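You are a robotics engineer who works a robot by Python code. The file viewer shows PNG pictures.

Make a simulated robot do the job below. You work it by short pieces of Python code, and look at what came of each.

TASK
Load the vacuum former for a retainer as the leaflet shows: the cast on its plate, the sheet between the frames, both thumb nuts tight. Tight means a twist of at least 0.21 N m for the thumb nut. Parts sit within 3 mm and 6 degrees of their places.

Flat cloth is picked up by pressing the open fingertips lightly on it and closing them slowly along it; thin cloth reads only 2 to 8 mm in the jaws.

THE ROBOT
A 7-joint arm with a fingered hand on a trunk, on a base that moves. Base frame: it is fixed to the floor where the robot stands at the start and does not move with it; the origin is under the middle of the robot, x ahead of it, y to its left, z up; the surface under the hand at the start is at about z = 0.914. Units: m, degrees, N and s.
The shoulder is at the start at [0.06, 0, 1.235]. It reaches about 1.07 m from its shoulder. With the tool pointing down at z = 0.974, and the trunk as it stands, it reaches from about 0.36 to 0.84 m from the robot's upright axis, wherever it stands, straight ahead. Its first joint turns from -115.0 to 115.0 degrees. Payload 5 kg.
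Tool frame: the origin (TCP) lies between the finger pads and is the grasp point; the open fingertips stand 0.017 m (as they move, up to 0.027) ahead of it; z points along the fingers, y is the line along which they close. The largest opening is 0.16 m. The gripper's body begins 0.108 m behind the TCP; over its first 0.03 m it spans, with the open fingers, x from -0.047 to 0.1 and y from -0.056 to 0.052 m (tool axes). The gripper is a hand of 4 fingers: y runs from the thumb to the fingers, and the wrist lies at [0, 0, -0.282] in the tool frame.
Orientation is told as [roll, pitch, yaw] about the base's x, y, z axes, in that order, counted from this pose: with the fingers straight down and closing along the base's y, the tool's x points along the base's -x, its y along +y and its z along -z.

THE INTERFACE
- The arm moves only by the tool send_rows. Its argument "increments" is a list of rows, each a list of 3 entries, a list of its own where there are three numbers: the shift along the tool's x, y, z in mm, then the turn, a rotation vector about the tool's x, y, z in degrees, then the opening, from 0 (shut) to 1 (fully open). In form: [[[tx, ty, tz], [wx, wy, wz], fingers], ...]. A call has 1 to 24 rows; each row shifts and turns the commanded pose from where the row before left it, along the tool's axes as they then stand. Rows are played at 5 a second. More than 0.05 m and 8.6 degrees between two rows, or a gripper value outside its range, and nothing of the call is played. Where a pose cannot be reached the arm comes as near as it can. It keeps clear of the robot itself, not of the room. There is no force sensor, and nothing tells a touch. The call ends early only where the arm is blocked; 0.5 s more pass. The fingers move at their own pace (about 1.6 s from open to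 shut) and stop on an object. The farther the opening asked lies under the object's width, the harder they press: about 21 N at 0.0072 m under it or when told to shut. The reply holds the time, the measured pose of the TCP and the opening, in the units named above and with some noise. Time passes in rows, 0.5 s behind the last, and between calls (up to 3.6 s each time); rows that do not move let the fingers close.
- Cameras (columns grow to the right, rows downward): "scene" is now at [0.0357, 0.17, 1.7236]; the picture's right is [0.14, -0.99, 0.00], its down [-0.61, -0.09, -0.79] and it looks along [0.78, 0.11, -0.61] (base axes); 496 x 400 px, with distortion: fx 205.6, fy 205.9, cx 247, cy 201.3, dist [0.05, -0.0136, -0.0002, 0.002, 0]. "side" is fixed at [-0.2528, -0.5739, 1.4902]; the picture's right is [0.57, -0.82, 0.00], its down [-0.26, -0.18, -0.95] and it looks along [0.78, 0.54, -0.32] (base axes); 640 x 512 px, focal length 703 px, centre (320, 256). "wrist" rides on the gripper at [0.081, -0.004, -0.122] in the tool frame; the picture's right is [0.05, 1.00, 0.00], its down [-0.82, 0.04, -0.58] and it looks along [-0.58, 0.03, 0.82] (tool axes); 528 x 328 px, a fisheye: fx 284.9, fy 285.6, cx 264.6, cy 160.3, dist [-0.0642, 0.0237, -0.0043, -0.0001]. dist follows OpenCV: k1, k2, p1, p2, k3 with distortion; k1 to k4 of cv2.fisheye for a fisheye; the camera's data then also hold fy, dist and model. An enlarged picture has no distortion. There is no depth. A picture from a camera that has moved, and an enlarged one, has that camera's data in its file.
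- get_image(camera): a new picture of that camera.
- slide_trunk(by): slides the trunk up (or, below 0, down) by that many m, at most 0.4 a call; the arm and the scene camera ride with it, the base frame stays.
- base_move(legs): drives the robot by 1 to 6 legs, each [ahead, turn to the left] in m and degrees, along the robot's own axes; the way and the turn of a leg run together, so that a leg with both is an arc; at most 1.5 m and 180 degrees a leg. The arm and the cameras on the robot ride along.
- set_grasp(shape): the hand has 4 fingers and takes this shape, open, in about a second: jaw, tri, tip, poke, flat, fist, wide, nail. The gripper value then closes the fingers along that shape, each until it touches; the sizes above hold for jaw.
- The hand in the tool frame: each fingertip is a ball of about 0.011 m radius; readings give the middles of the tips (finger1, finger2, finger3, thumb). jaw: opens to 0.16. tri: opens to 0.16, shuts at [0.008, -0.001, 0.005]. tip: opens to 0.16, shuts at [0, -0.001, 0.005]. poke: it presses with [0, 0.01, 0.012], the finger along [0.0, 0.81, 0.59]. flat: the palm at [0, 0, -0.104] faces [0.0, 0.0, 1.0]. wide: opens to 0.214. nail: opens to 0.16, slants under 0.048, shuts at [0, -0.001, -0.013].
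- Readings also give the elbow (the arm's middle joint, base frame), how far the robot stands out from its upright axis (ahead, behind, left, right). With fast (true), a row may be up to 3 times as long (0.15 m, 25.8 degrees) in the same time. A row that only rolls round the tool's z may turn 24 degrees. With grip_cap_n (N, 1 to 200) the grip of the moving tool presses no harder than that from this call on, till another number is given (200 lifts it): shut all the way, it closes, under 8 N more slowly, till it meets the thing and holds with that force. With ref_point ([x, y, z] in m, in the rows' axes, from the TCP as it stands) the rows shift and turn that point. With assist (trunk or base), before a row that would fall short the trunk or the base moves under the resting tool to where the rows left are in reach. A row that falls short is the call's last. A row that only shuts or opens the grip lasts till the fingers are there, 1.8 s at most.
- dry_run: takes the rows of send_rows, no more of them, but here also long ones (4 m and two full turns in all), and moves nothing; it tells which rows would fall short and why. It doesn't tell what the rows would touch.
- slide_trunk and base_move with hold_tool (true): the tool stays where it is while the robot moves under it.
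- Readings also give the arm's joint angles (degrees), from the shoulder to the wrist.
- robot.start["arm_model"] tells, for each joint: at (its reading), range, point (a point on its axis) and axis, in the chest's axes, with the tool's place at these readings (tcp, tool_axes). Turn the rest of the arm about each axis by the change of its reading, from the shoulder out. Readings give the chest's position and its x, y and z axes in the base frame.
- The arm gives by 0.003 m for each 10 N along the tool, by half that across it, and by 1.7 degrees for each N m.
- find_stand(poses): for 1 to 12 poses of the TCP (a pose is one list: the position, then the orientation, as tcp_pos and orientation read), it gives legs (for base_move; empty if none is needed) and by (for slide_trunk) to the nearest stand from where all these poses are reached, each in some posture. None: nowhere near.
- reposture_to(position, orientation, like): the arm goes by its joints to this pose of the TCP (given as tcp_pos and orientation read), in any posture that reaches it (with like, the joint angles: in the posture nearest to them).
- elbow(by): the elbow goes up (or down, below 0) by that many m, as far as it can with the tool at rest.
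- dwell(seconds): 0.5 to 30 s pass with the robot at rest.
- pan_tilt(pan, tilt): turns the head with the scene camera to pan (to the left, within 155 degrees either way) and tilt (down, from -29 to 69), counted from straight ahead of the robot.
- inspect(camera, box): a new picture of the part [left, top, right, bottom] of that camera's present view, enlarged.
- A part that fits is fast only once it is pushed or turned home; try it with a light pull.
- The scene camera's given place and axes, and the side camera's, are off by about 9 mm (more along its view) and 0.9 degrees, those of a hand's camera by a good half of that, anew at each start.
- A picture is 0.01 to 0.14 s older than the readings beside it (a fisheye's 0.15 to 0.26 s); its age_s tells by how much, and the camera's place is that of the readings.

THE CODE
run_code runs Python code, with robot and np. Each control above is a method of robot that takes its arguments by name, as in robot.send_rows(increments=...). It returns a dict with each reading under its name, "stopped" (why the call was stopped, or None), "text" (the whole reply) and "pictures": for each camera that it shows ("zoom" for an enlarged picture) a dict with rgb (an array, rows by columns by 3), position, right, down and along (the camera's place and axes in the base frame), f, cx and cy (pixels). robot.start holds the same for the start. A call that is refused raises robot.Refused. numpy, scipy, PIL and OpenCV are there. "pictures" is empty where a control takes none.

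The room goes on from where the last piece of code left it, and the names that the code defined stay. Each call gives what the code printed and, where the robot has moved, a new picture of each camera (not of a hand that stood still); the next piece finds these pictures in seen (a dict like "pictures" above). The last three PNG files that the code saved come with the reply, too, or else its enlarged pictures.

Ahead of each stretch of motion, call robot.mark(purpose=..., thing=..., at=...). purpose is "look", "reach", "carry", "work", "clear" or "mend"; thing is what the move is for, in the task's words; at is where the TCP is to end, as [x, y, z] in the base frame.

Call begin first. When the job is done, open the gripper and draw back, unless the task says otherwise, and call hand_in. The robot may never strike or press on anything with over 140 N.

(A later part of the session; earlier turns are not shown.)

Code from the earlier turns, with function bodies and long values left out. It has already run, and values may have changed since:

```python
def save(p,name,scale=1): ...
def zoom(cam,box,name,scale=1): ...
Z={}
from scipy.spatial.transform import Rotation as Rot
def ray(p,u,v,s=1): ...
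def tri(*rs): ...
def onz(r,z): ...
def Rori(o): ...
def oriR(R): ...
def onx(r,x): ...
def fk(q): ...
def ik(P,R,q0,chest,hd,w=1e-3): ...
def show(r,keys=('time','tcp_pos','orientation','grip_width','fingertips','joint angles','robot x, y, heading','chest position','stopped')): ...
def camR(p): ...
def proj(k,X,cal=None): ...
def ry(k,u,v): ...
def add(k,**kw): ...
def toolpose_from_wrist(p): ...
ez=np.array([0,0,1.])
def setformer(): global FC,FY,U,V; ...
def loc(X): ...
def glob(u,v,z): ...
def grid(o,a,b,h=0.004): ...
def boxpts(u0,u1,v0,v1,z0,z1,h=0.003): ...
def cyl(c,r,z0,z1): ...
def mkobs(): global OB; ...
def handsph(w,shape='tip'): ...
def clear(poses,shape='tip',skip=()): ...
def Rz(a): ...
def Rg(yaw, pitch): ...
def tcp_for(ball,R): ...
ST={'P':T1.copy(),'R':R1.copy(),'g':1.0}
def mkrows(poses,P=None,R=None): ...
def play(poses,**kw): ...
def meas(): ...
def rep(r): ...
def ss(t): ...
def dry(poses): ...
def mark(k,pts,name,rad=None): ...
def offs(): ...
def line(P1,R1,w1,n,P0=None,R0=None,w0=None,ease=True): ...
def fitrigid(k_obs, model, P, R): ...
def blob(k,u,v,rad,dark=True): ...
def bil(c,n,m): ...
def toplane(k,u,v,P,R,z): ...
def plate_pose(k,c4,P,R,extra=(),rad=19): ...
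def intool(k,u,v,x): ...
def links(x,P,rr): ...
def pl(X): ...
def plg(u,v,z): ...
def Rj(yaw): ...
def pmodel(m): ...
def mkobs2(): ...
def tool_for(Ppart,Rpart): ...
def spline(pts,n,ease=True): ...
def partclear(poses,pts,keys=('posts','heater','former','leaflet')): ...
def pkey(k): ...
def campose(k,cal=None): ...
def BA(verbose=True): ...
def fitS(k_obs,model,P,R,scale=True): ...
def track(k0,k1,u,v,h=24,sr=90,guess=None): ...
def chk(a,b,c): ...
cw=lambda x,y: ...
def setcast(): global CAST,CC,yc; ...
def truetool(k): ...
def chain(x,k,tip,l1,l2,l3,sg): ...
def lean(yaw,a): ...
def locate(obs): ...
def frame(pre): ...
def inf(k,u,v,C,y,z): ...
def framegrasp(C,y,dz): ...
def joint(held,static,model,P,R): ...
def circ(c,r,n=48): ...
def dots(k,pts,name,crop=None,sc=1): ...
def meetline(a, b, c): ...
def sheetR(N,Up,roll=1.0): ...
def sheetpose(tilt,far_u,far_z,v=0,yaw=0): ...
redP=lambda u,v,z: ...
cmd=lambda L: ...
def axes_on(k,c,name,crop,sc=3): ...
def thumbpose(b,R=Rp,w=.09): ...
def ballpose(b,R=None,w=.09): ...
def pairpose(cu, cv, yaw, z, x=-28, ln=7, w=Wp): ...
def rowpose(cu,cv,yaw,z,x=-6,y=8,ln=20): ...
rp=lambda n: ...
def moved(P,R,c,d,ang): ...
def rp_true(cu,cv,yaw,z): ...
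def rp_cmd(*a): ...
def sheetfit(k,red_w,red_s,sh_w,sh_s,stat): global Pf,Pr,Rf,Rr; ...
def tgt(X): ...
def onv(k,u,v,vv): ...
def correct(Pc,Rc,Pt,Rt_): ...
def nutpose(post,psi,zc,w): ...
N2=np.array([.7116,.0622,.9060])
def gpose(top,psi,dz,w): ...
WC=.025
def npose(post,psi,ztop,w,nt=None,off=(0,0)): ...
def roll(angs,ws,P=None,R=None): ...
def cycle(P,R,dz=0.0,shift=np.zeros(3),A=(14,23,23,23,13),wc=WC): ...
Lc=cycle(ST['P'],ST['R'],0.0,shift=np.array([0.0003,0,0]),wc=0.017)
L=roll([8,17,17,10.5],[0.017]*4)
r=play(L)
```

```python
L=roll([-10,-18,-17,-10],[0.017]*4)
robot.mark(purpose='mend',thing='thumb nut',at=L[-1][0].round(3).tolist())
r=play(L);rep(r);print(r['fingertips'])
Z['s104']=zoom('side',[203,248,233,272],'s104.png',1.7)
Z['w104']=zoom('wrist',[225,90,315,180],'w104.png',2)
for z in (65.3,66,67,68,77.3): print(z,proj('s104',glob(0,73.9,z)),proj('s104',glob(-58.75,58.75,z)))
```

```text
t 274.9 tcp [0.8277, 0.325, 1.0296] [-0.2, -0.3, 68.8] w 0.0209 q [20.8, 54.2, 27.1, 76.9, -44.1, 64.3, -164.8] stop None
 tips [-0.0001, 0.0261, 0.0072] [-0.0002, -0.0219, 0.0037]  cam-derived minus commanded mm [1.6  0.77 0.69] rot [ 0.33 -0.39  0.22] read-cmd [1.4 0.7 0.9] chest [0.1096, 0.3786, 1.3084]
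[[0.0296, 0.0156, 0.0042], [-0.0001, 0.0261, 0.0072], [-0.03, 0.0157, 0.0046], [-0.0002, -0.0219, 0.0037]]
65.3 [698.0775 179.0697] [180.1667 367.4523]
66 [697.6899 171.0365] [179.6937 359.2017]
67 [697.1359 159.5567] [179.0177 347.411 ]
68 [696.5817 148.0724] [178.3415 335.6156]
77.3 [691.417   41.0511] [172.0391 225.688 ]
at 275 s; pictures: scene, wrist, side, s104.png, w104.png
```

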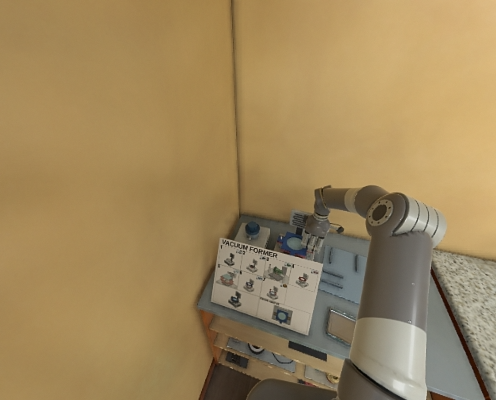

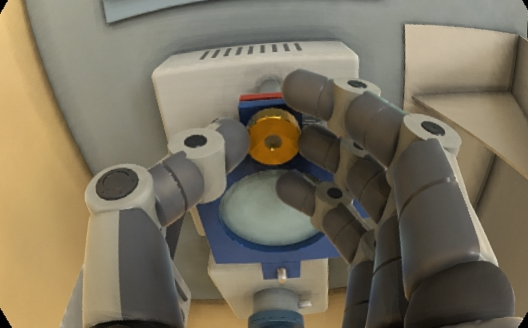

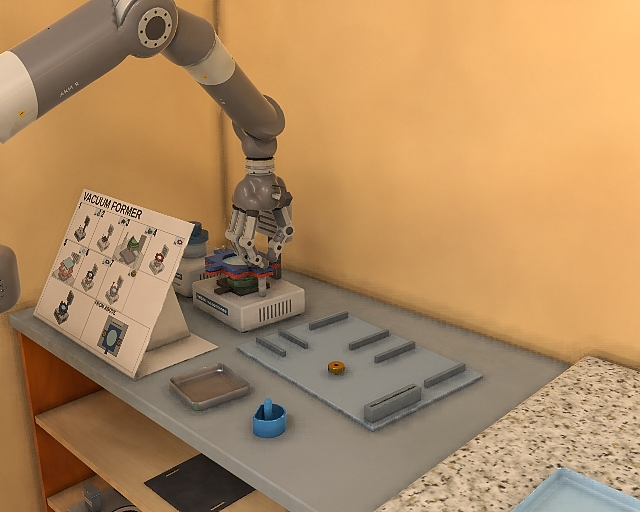

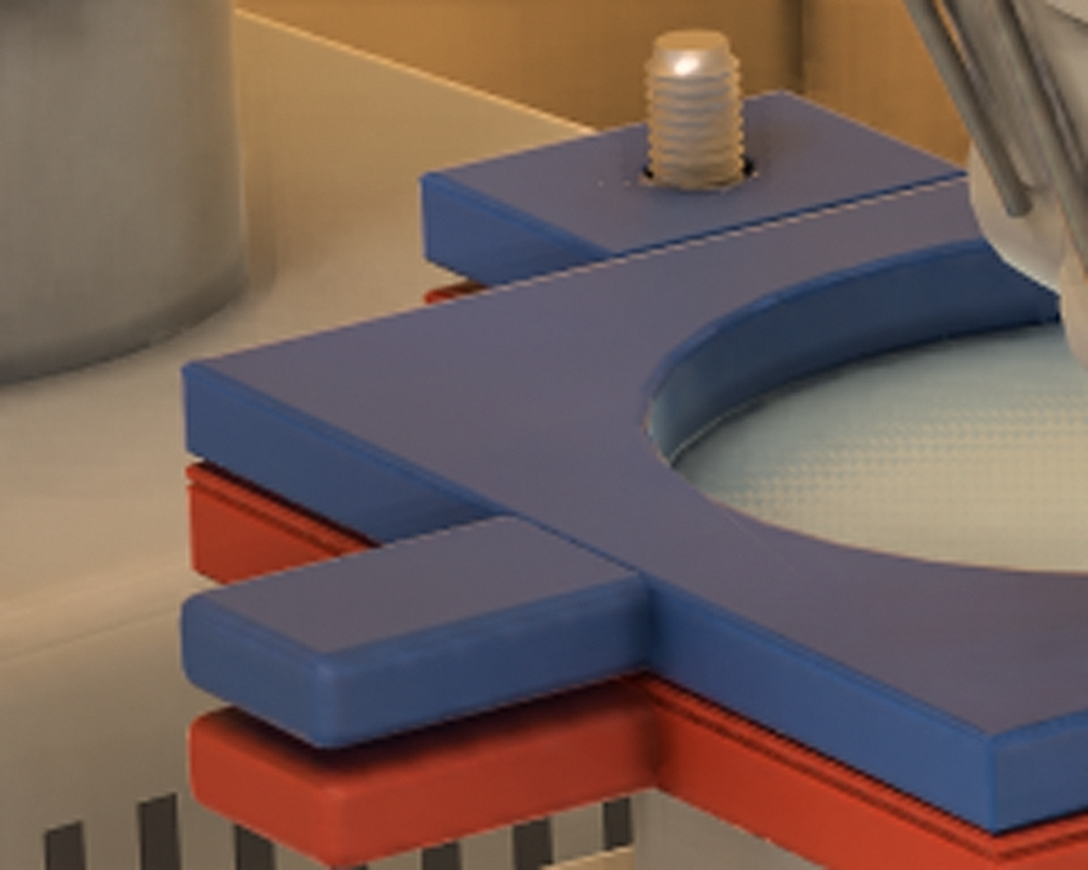

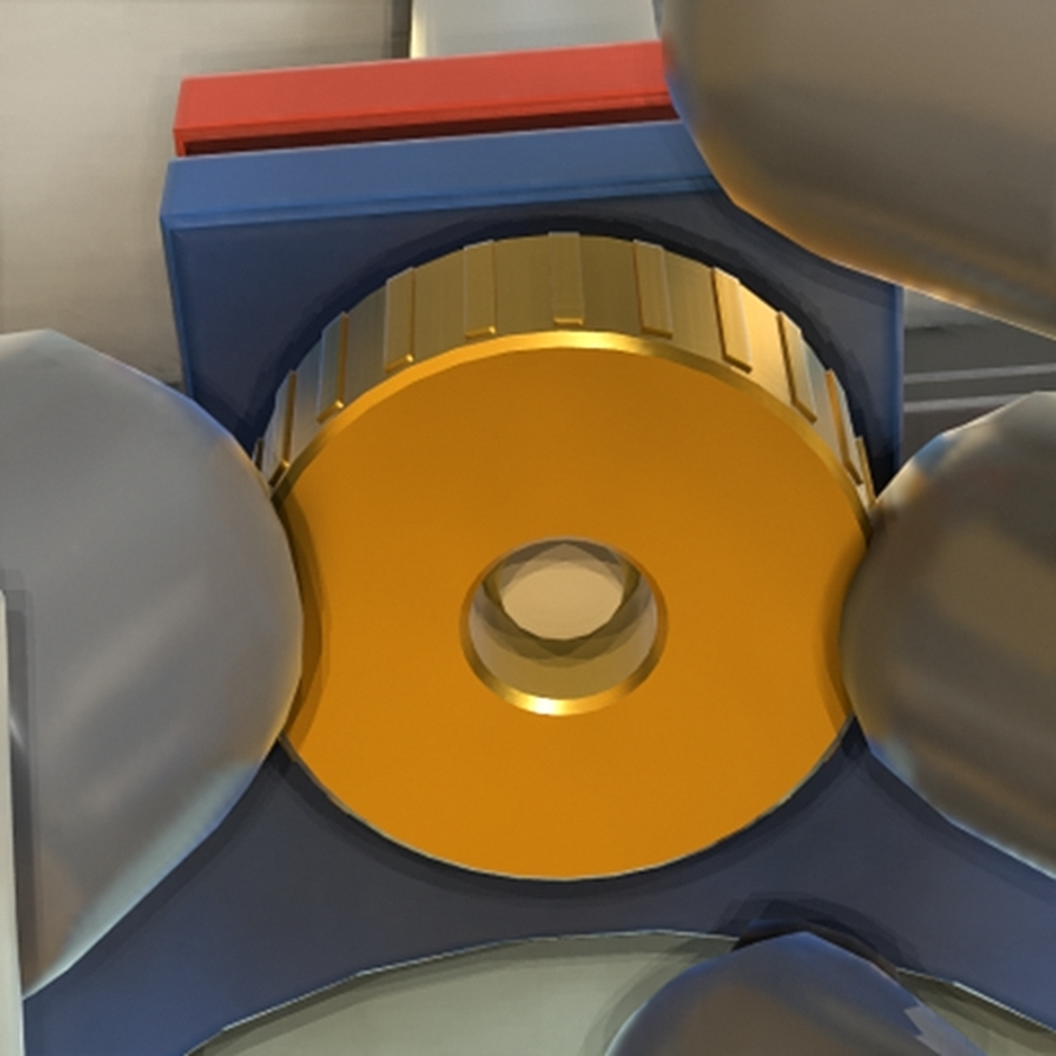

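```python
for psi in [50,45,40,35,30,-55,-60,-65,-70,-75,-80]:
    print(psi,{k:v[0] for k,v in clear([npose('postL',psi,81,0.017),npose('postL',psi,81,0.038),npose('postL',psi,100,0.025)],'jaw',skip=('sheet','former','posts')).items()})
PRsave=(ST['P'].copy(),ST['R'].copy())
dP=np.array([0.001,0.0005,0.0005]);dR=Rot.from_rotvec([.15,-.1,0],degrees=True).as_matrix()
PSI2=20
H=cmd([gpose(N2,PSI2,0.024,0.042)])[0]
P0=ST['P'];R0=ST['R']
pts=[P0,P0+[0,-0.001,0.018],P0+[-0.012,-0.03,0.034],[0.775,0.21,1.045],[0.728,0.10,0.985],H[0]+[0.001,0.002,0.018],H[0]]
n=17
Ps,t=spline(pts,n,1)
rv=Rot.from_matrix(H[1]@R0.T).as_rotvec();s=ss(np.clip((np.arange(1,n+1)-1.5)/(n-4.5),0,1))
L=[(P0,R0,0.040)]+[(Ps[i],Rot.from_rotvec(rv*s[i]).as_matrix()@R0,0.042) for i in range(n)]
dry(L);print(clear(L,'jaw',skip=('sheet',)));print(clear(L[3:],'jaw',skip=('sheet',)))
for l in L: print(l[0].round(3),round(oriR(l[1])[2]))
```

```text
50 {'leaflet': np.float64(112.9), 'heater': np.float64(1.9), 'red': np.float64(4.0)}
45 {'leaflet': np.float64(113.2), 'heater': np.float64(3.2), 'red': np.float64(4.1)}
40 {'leaflet': np.float64(114.1), 'heater': np.float64(5.9), 'red': np.float64(4.0)}
35 {'leaflet': np.float64(115.3), 'heater': np.float64(8.9), 'red': np.float64(4.3)}
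30 {'leaflet': np.float64(117.1), 'heater': np.float64(12.4), 'red': np.float64(5.2)}
-55 {'leaflet': np.float64(116.9), 'heater': np.float64(23.4), 'red': np.float64(5.5)}
-60 {'leaflet': np.float64(122.1), 'heater': np.float64(21.3), 'red': np.float64(5.1)}
-65 {'leaflet': np.float64(123.6), 'heater': np.float64(17.3), 'red': np.float64(4.3)}
-70 {'leaflet': np.float64(120.9), 'heater': np.float64(12.9), 'red': np.float64(4.0)}
-75 {'leaflet': np.float64(118.6), 'heater': np.float64(8.4), 'red': np.float64(4.1)}
-80 {'leaflet': np.float64(116.7), 'heater': np.float64(4.6), 'red': np.float64(4.0)}
max step 27.414443218858192 5.7983117456721835 18
every row is in reach
fingertips at the last pose, as now bent (base frame): [[0.677, 0.068, 0.93], [0.702, 0.088, 0.927], [0.733, 0.089, 0.929], [0.718, 0.043, 0.93]]
{'leaflet': (np.float64(96.2), 5, (30, 56, -56)), 'heater': (np.float64(14.2), 1, (0, -58, -57)), 'posts': (np.float64(13.9), 0, (0, 30, 6)), 'former': (np.float64(67.2), 0, (-30, 30, 6)), 'red': (np.float64(1.9), 0, (-30, 30, 6))}
{'leaflet': (np.float64(96.2), 2, (30, 56, -56)), 'heater': (np.float64(32.8), 0, (0, -58, -57)), 'posts': (np.float64(30.4), 0, (-30, 31, 6)), 'former': (np.float64(95.9), 3, (-30, 31, 6)), 'red': (np.float64(33.1), 0, (-30, 31, 6))}
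[0.826 0.324 1.029] 68
[0.826 0.324 1.039] 68
[0.826 0.322 1.05 ] 68
[0.82  0.307 1.06 ] 67
[0.811 0.288 1.063] 63
[0.802 0.268 1.06 ] 59
[0.791 0.245 1.055] 54
[0.78  0.222 1.048] 49
[0.77  0.198 1.041] 43
[0.76  0.175 1.031] 37
[0.75  0.152 1.019] 32
[0.741 0.131 1.006] 27
[0.733 0.111 0.993] 23
[0.725 0.093 0.981] 21
[0.717 0.076 0.968] 20
[0.712 0.066 0.956] 20
[0.711 0.063 0.945] 20
[0.71  0.063 0.934] 20
at 275 s; pictures: scene, wrist, side
```

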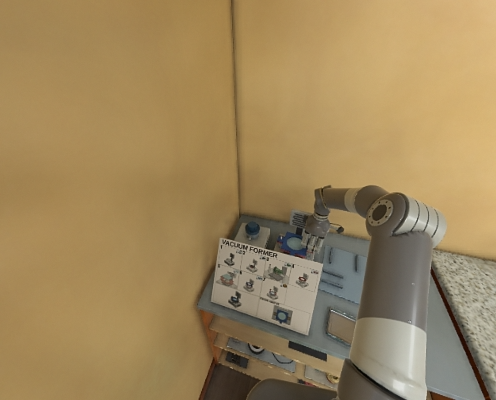

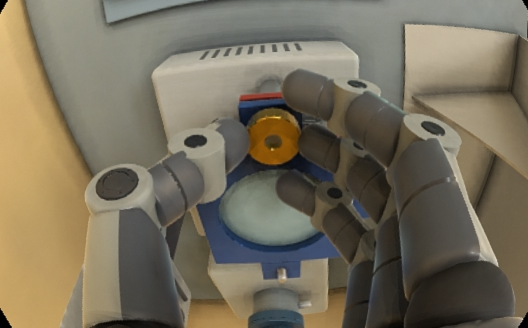

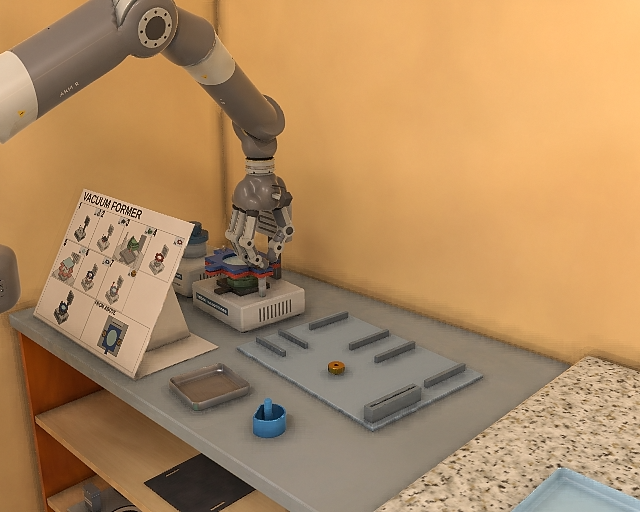

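```python
robot.mark(purpose='reach',thing='thumb nut',at=H[0].round(3).tolist())
r=play(L);rep(r)
Z['s105']=zoom('side',[312,340,362,380],'s105.png',1.7)
Z['w105']=zoom('wrist',[170,40,380,250],'w105.png',2)
print(proj('w105',N2),proj('s105',N2))
```

```text
t 279.7 tcp [0.7106, 0.0648, 0.9341] [0.1, 0.1, 20.3] w 0.0424 q [40.2, 57.5, 15.9, 83.7, -33.1, 48.7, -139.5] stop None
 tips [-0.0002, 0.0316, 0.0062] [-0.0002, -0.0349, 0.0042]  cam-derived minus commanded mm [2.28 0.97 1.22] rot [ 0.05 -0.    0.2 ] read-cmd [ 0.3  2.2 -0.4] chest [0.1096, 0.3785, 1.3084]
[471.794  423.3084] [532.2299 539.4467]
at 280 s; pictures: scene, wrist, side, s105.png, w105.png
```

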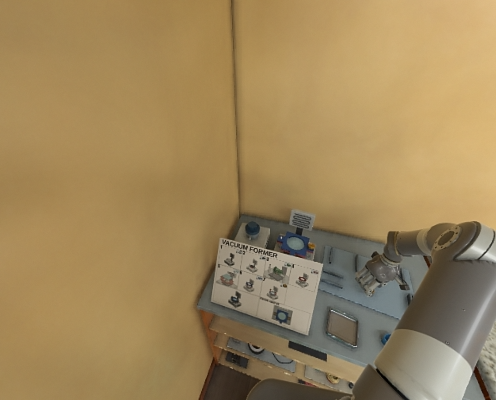

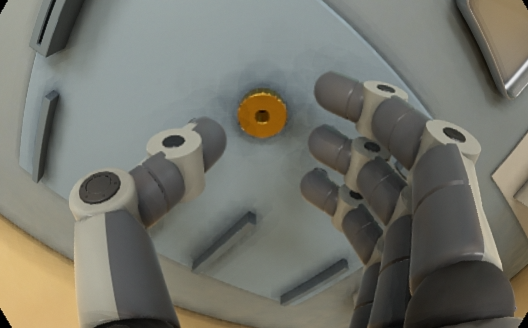

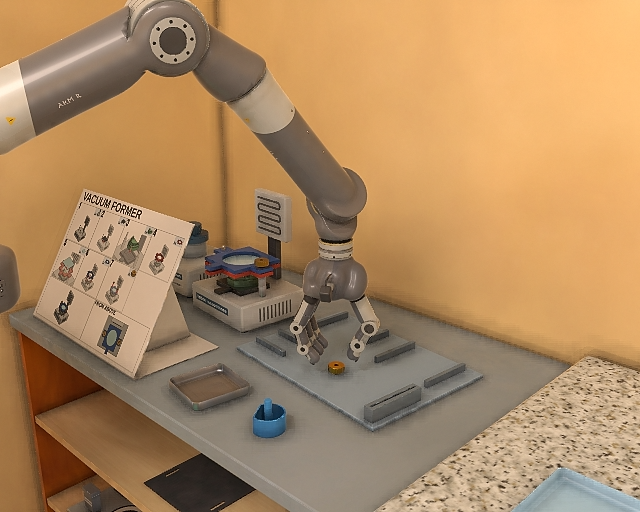

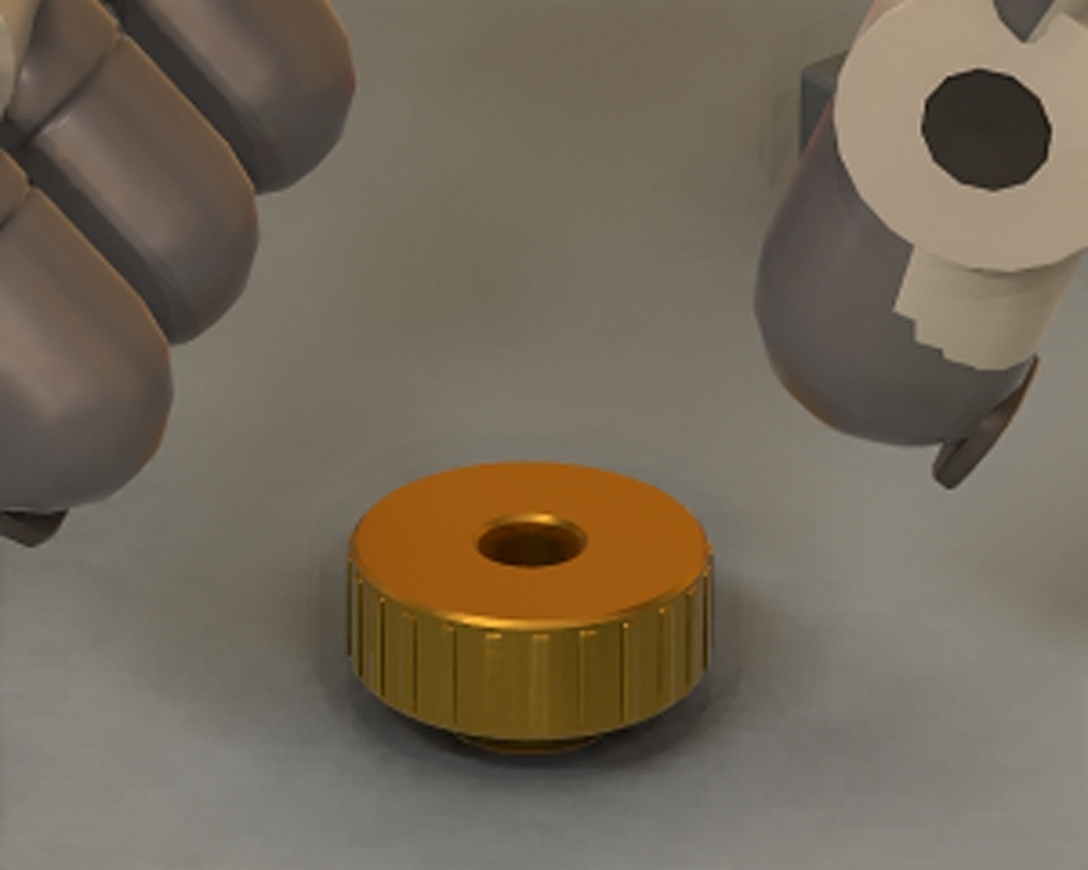

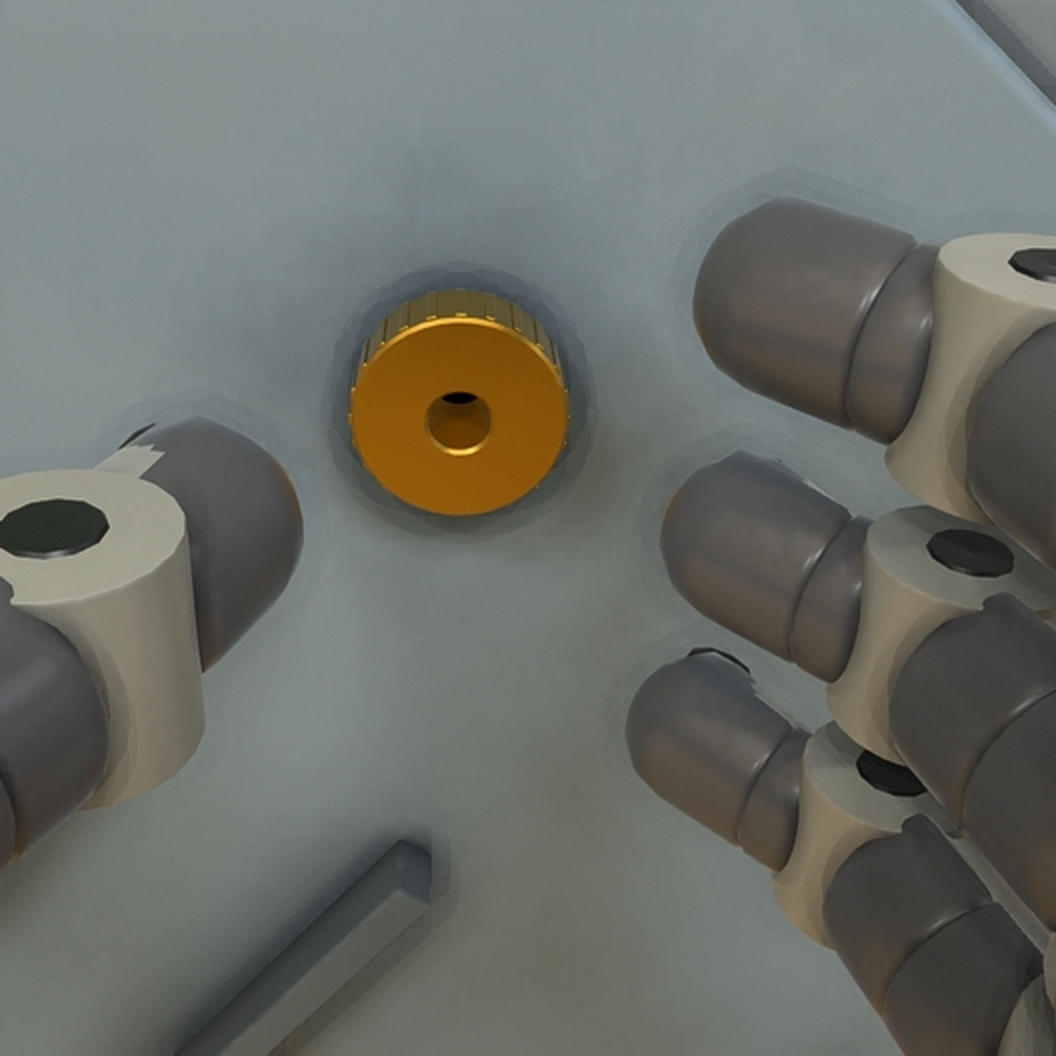

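```python
def intool(k,u,v,zt):
    Pt,Rt=truetool(k);o,d=ry(k,u,v);o=Rt.T@(o-Pt);d=Rt.T@d
    return (o+d*(zt/1000-o[2])/d[2])*1000
print('ref nut1',intool('w88',491,524,5.3),intool('w91',493,531,4.4))
for zt in (27,28,29,30,31): print(intool('w105',459,423,zt))
Pt,Rt=truetool('w105');print(Pt,oriR(Rt),Rt.T@(N2-Pt)*1000)
# side check of hand height: ball centres
for nm,x in [('thumb',(0,-34.9,4.2)),('mid',(0,31.6,6.2)),('f1',(30,31.6,6))]:
    print(nm,proj('s105',Pt+Rt@np.array(x)/1000))
mark('s105',[Pt+Rt@np.array(x)/1000 for x in [(0,-34.9,4.2),(0,31.6,6.2),(30,31.6,6)]],'m.png',0.011)
```

```text
ref nut1 [0.2152 1.1506 5.3   ] [-0.2058  1.3935  4.4   ]
[ 2.6215 -2.7569 27.    ]
[ 2.1264 -2.7348 28.    ]
[ 1.6313 -2.7128 29.    ]
[ 1.1362 -2.6907 30.    ]
[ 0.6411 -2.6687 31.    ]
[0.7125 0.0636 0.9357] [-0.0589  0.1235 20.1955] [ 1.3003 -0.9685 29.7256]
thumb [936.8102 299.9433]
mid [158.1865 234.7203]
f1 [ 64.6805 388.2399]
at 280 s; pictures: m.png
```

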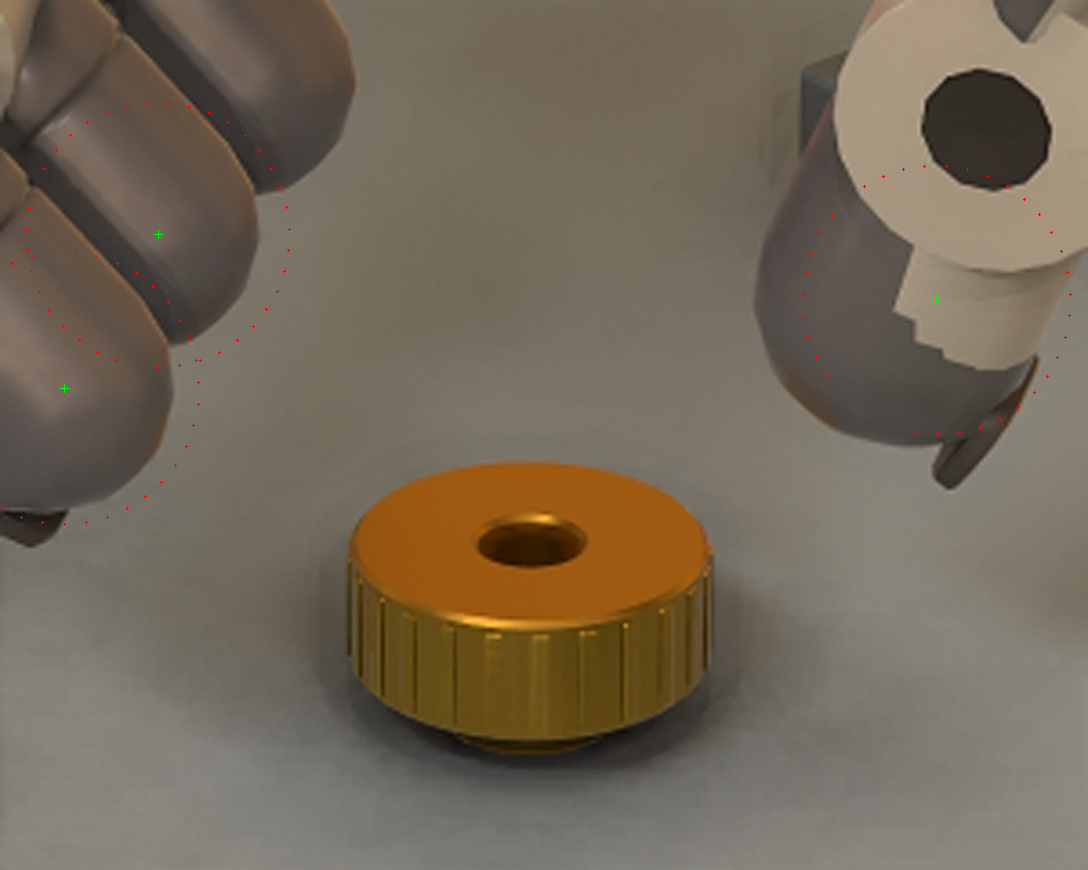

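```python
P0=ST['P'];R0=ST['R']
G=P0+R0@np.array([1.0,-2.6,24.7])/1000
L=[(P0+(G-P0)*np.array([a,a,b]),R0,w) for a,b,w in [(.5,.22,.042),(.9,.52,.042),(1,.78,.041),(1,.94,.040),(1,1,.039)]]
robot.mark(purpose='reach',thing='thumb nut',at=G.round(3).tolist())
r=play(L,grip_cap_n=5);rep(r)
Z['s106']=zoom('side',[312,340,362,380],'s106.png',1.7)
Z['w106']=zoom('wrist',[170,40,380,250],'w106.png',2)
```

```text
t 281.0 tcp [0.7101, 0.0605, 0.91] [0.0, 0.1, 20.2] w 0.0404 q [40.2, 60.2, 15.4, 82.4, -33.3, 46.8, -138.9] stop None
 tips [0.0, 0.0292, 0.0067] [0.0004, -0.0328, 0.004]  cam-derived minus commanded mm [ 1.16 -1.    0.75] rot [-0.08 -0.08  0.17] read-cmd [-0.1  0.7  0.2] chest [0.1095, 0.3785, 1.3084]
at 281 s; pictures: scene, wrist, side, s106.png, w106.png
```

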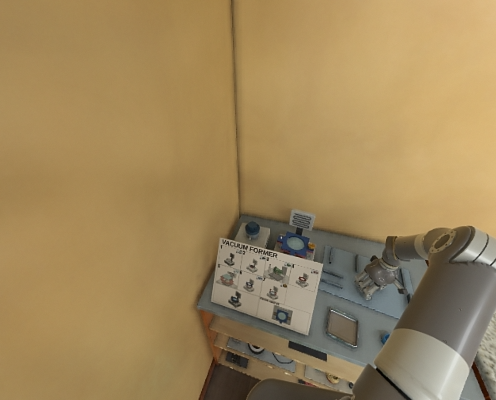

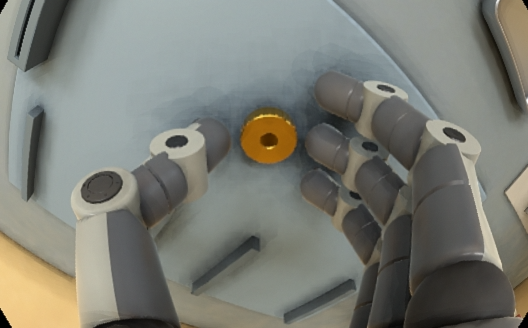

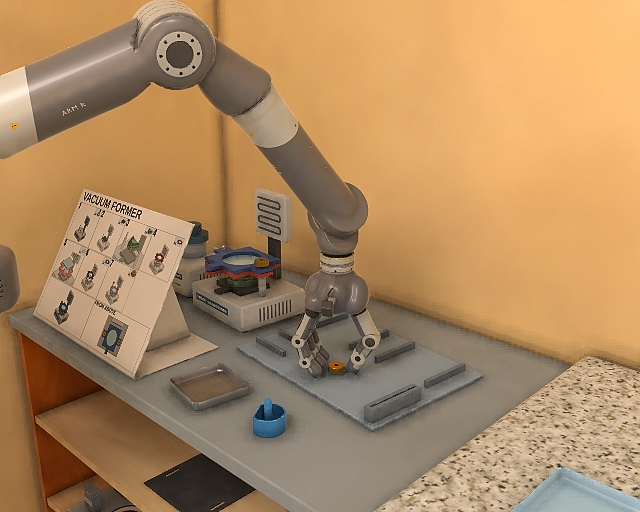

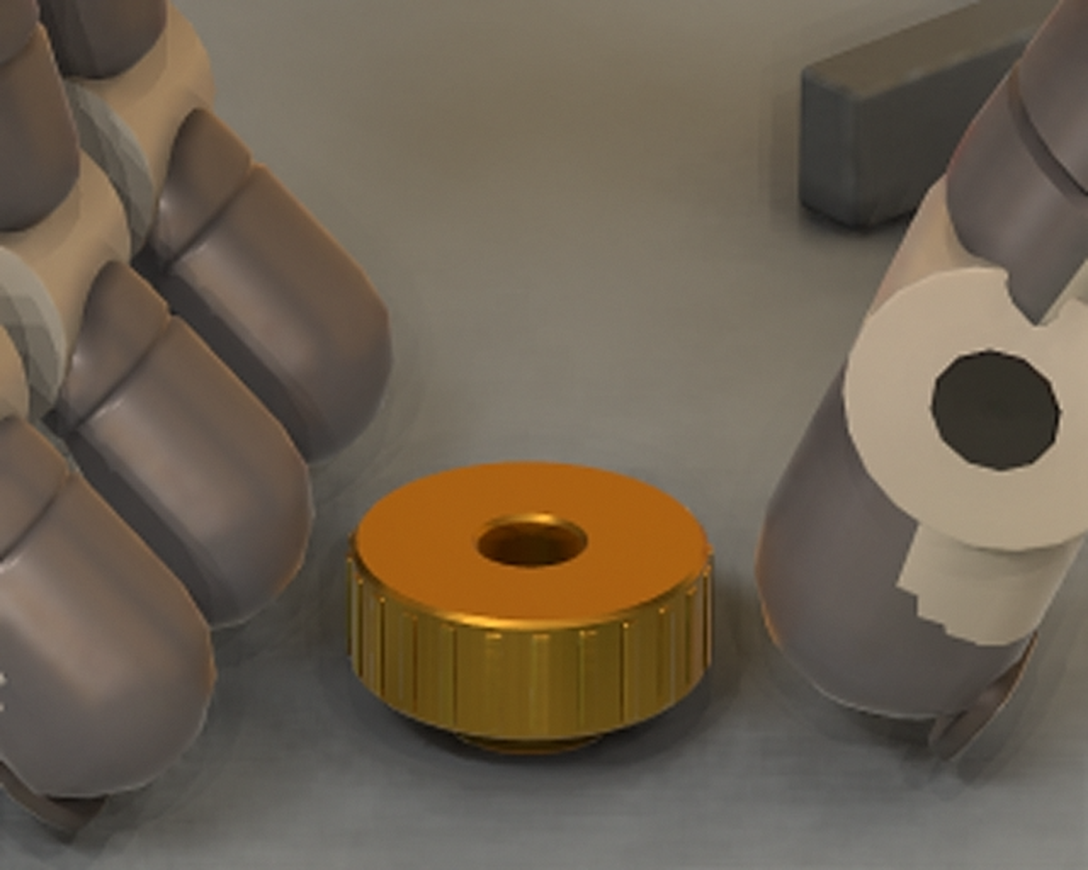

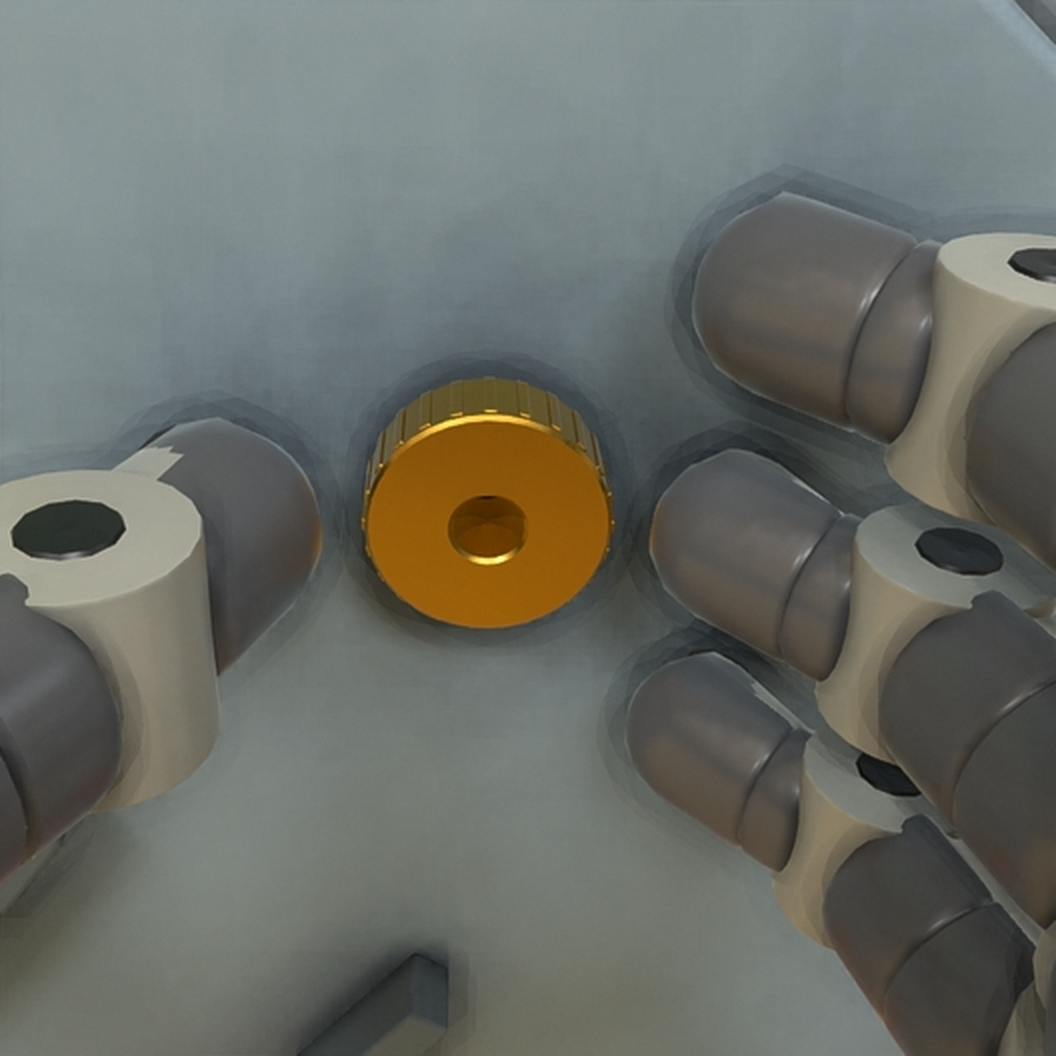

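```python
P0=ST['P'];R0=ST['R']
r=play([(P0,R0,WC),(P0,R0,WC)],grip_cap_n=5);rep(r)
robot.mark(purpose='carry',thing='thumb nut',at=[0.864,0.470,1.047])
r=play([(P0+ez*z/1000,R0,WC) for z in (3,9,17,22)]);rep(r)
Z['s107']=zoom('side',[312,335,362,375],'s107.png',1.7)
Z['w107']=zoom('wrist',[170,40,380,250],'w107.png',2)
```

```text
t 282.4 tcp [0.7102, 0.0607, 0.9101] [0.0, 0.1, 20.2] w 0.0288 q [40.2, 60.2, 15.4, 82.5, -33.3, 46.8, -138.9] stop None
 tips [0.0006, 0.0244, 0.006] [0.0004, -0.0268, 0.0029]  cam-derived minus commanded mm [ 1.21 -0.8   0.88] rot [-0.08 -0.11  0.17] read-cmd [0.  0.9 0.3] chest [0.1095, 0.3785, 1.3084]
t 283.6 tcp [0.7088, 0.061, 0.9317] [0.0, 0.2, 20.3] w 0.0289 q [40.5, 57.8, 15.9, 83.5, -33.2, 48.4, -139.6] stop None
 tips [0.0006, 0.0244, 0.006] [0.0004, -0.0268, 0.0029]  cam-derived minus commanded mm [ 0.72  0.98 -0.42] rot [ 0.02 -0.15  0.29] read-cmd [-1.4  1.2 -0.1] chest [0.1094, 0.3785, 1.3084]
at 284 s; pictures: scene, wrist, side, s107.png, w107.png
```

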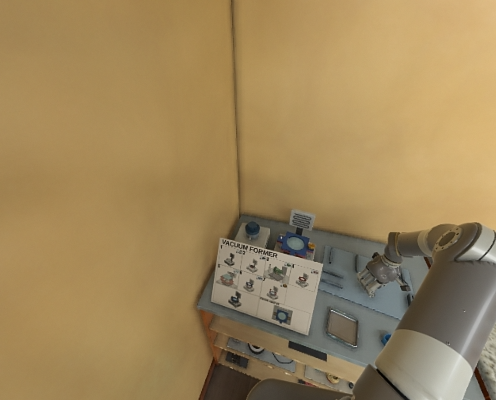

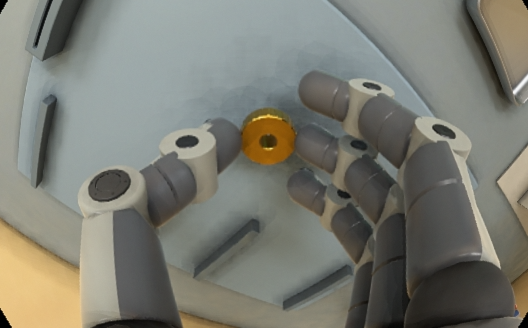

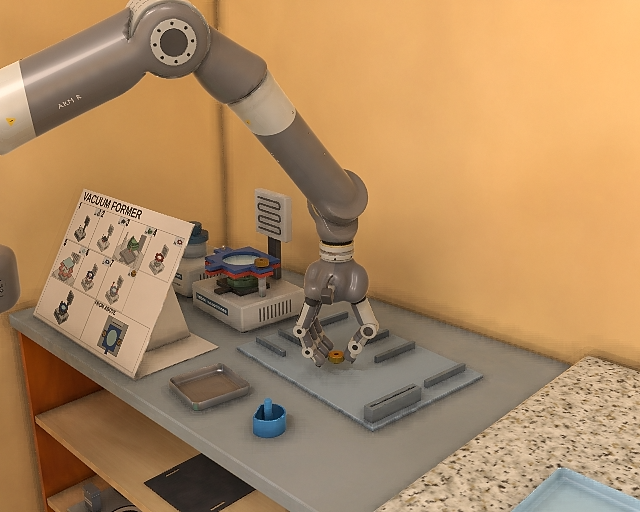

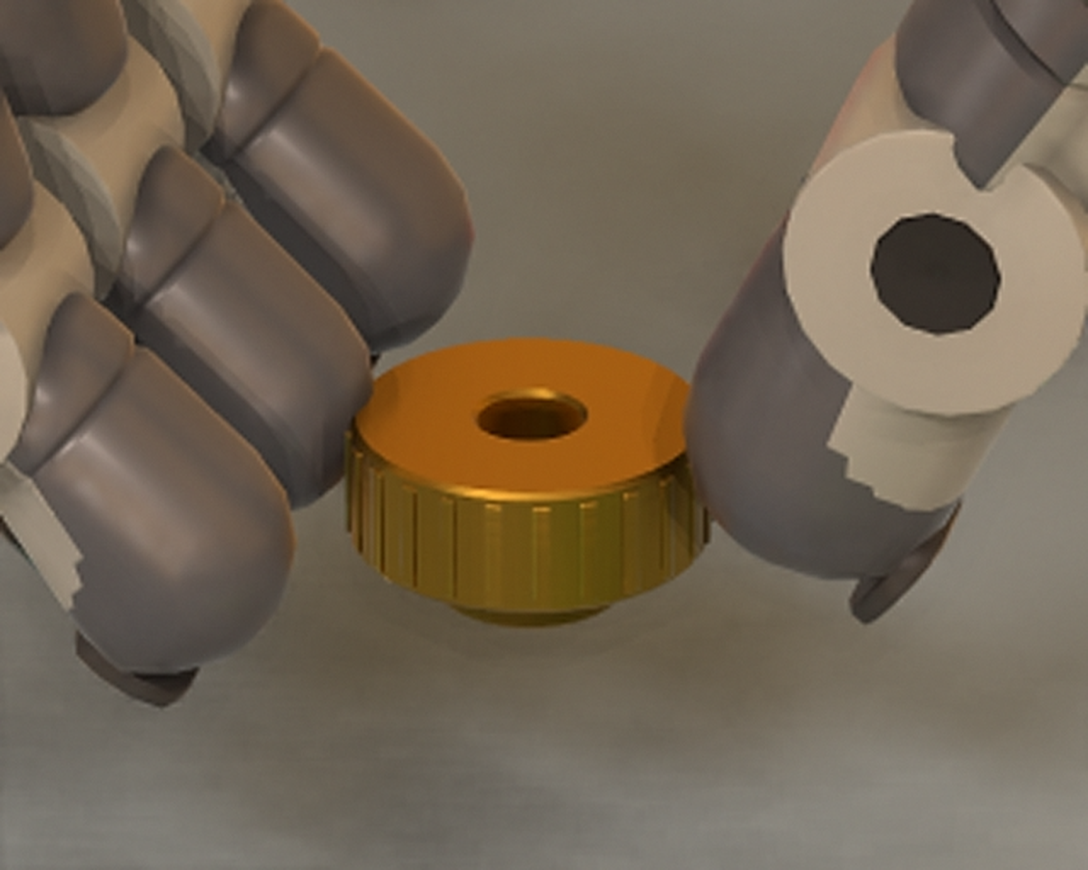

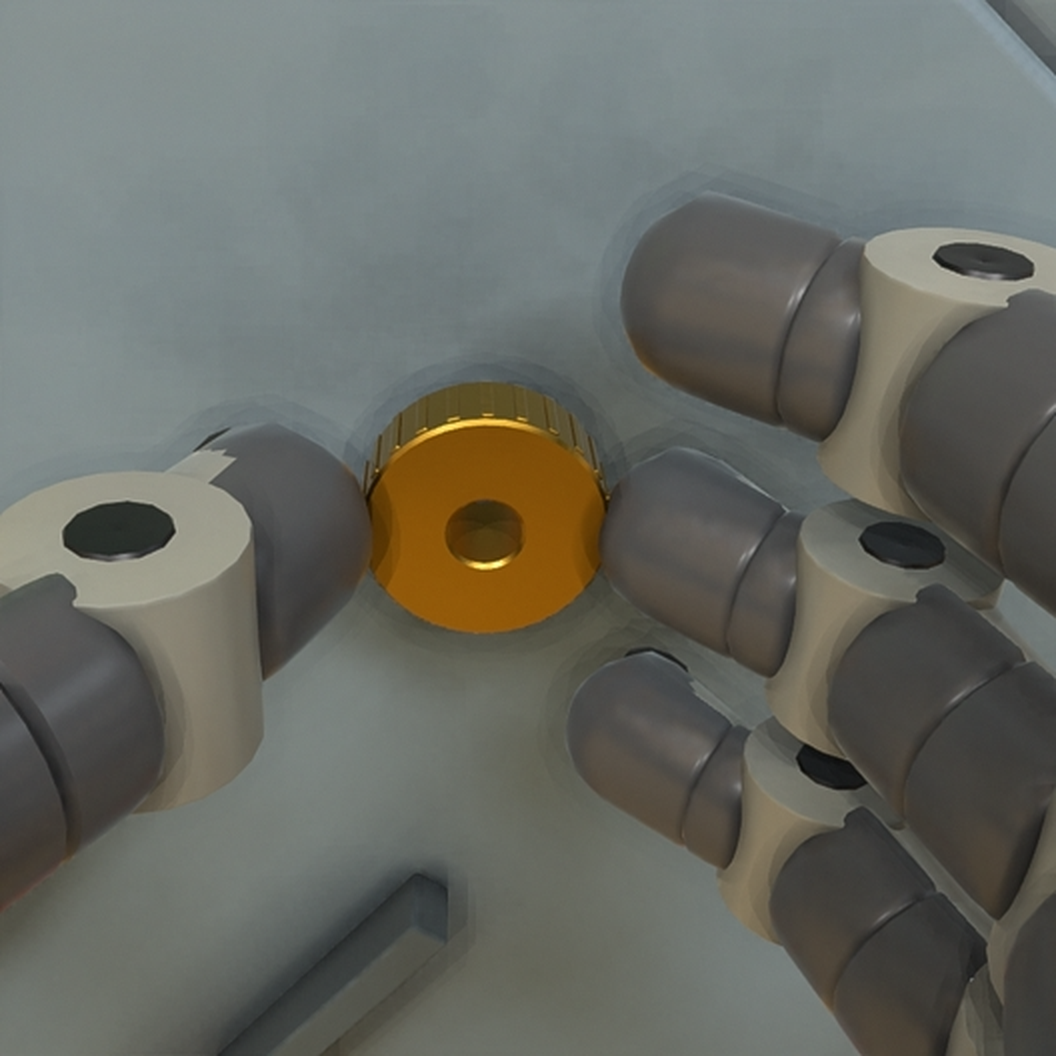

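```python
NT2=intool('w107',485,534,4.2)/1000;print(NT2)
dP=np.array([0.001,0.0012,0.001]);dR=Rot.from_rotvec([.15,-.2,0],degrees=True).as_matrix()
H=cmd([npose('postL',28,77.3+16+5.5,WC,nt=NT2)])[0]
P0=ST['P'];R0=ST['R']
pts=[P0,P0+[0.002,0.008,0.04],[0.738,0.16,1.04],glob(-28,-110,122),glob(-20,0,124),glob(-7,58,117),H[0]+[-0.001,-0.002,0.005],H[0]]
n=24
Ps,t=spline(pts,n,1)
rv=Rot.from_matrix(H[1]@R0.T).as_rotvec();s=ss(np.clip((np.arange(1,n+1)-6)/(n-8),0,1))
L=[(Ps[i],Rot.from_rotvec(rv*s[i]).as_matrix()@R0,WC) for i in range(n)]
dry(L);c=clear(L,'jaw',skip=('sheet',));print(c)
print([loc(l[0]).round(0).tolist() for l in L[8:]])
if c['heater'][0]>10 and c['leaflet'][0]>30:
    robot.mark(purpose='carry',thing='thumb nut',at=H[0].round(3).tolist())
    r=play(L);rep(r)
    Z['s108']=zoom('side',[203,228,243,260],'s108.png',1.7)
    Z['c108']=zoom('scene',[268,220,304,250],'c108.png',2)
    Z['w108']=zoom('wrist',[170,40,380,250],'w108.png',2)
```

```text
[-0.0005  0.0005  0.0042]
max step 28.387094497323954 0.7461580931679291 24
every row is in reach
fingertips at the last pose, as now bent (base frame): [[0.826, 0.476, 1.042], [0.852, 0.491, 1.041], [0.879, 0.504, 1.041], [0.875, 0.446, 1.044]]
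{'leaflet': (np.float64(76.1), 11, (30, 52, -54)), 'heater': (np.float64(17.6), 23, (0, -54, -55)), 'posts': (np.float64(14.9), 23, (0, 22, 6)), 'former': (np.float64(85.0), 23, (0, 22, 6)), 'red': (np.float64(21.0), 23, (30, 22, 6))}
[[-41.0, -249.0, 99.0], [-39.0, -224.0, 105.0], [-37.0, -197.0, 111.0], [-34.0, -169.0, 116.0], [-31.0, -141.0, 120.0], [-28.0, -114.0, 122.0], [-26.0, -87.0, 123.0], [-25.0, -61.0, 123.0], [-24.0, -36.0, 124.0], [-22.0, -13.0, 124.0], [-19.0, 8.0, 124.0], [-15.0, 29.0, 122.0], [-11.0, 46.0, 120.0], [-7.0, 59.0, 117.0], [-2.0, 68.0, 110.0], [-1.0, 72.0, 102.0]]
t 288.8 tcp [0.8623, 0.4711, 1.0505] [0.0, -0.2, 28.0] w 0.0288 q [2.2, 56.6, 19.1, 65.4, -38.0, 71.2, -120.5] stop None
 tips [0.0006, 0.0244, 0.006] [0.0004, -0.0268, 0.0029]  cam-derived minus commanded mm [-0.86  2.39  4.93] rot [ 0.07 -0.47  0.08] read-cmd [-1.1  2.6  4.2] chest [0.1082, 0.3784, 1.3091]
at 289 s; pictures: scene, wrist, side, s108.png, c108.png, w108.png
```

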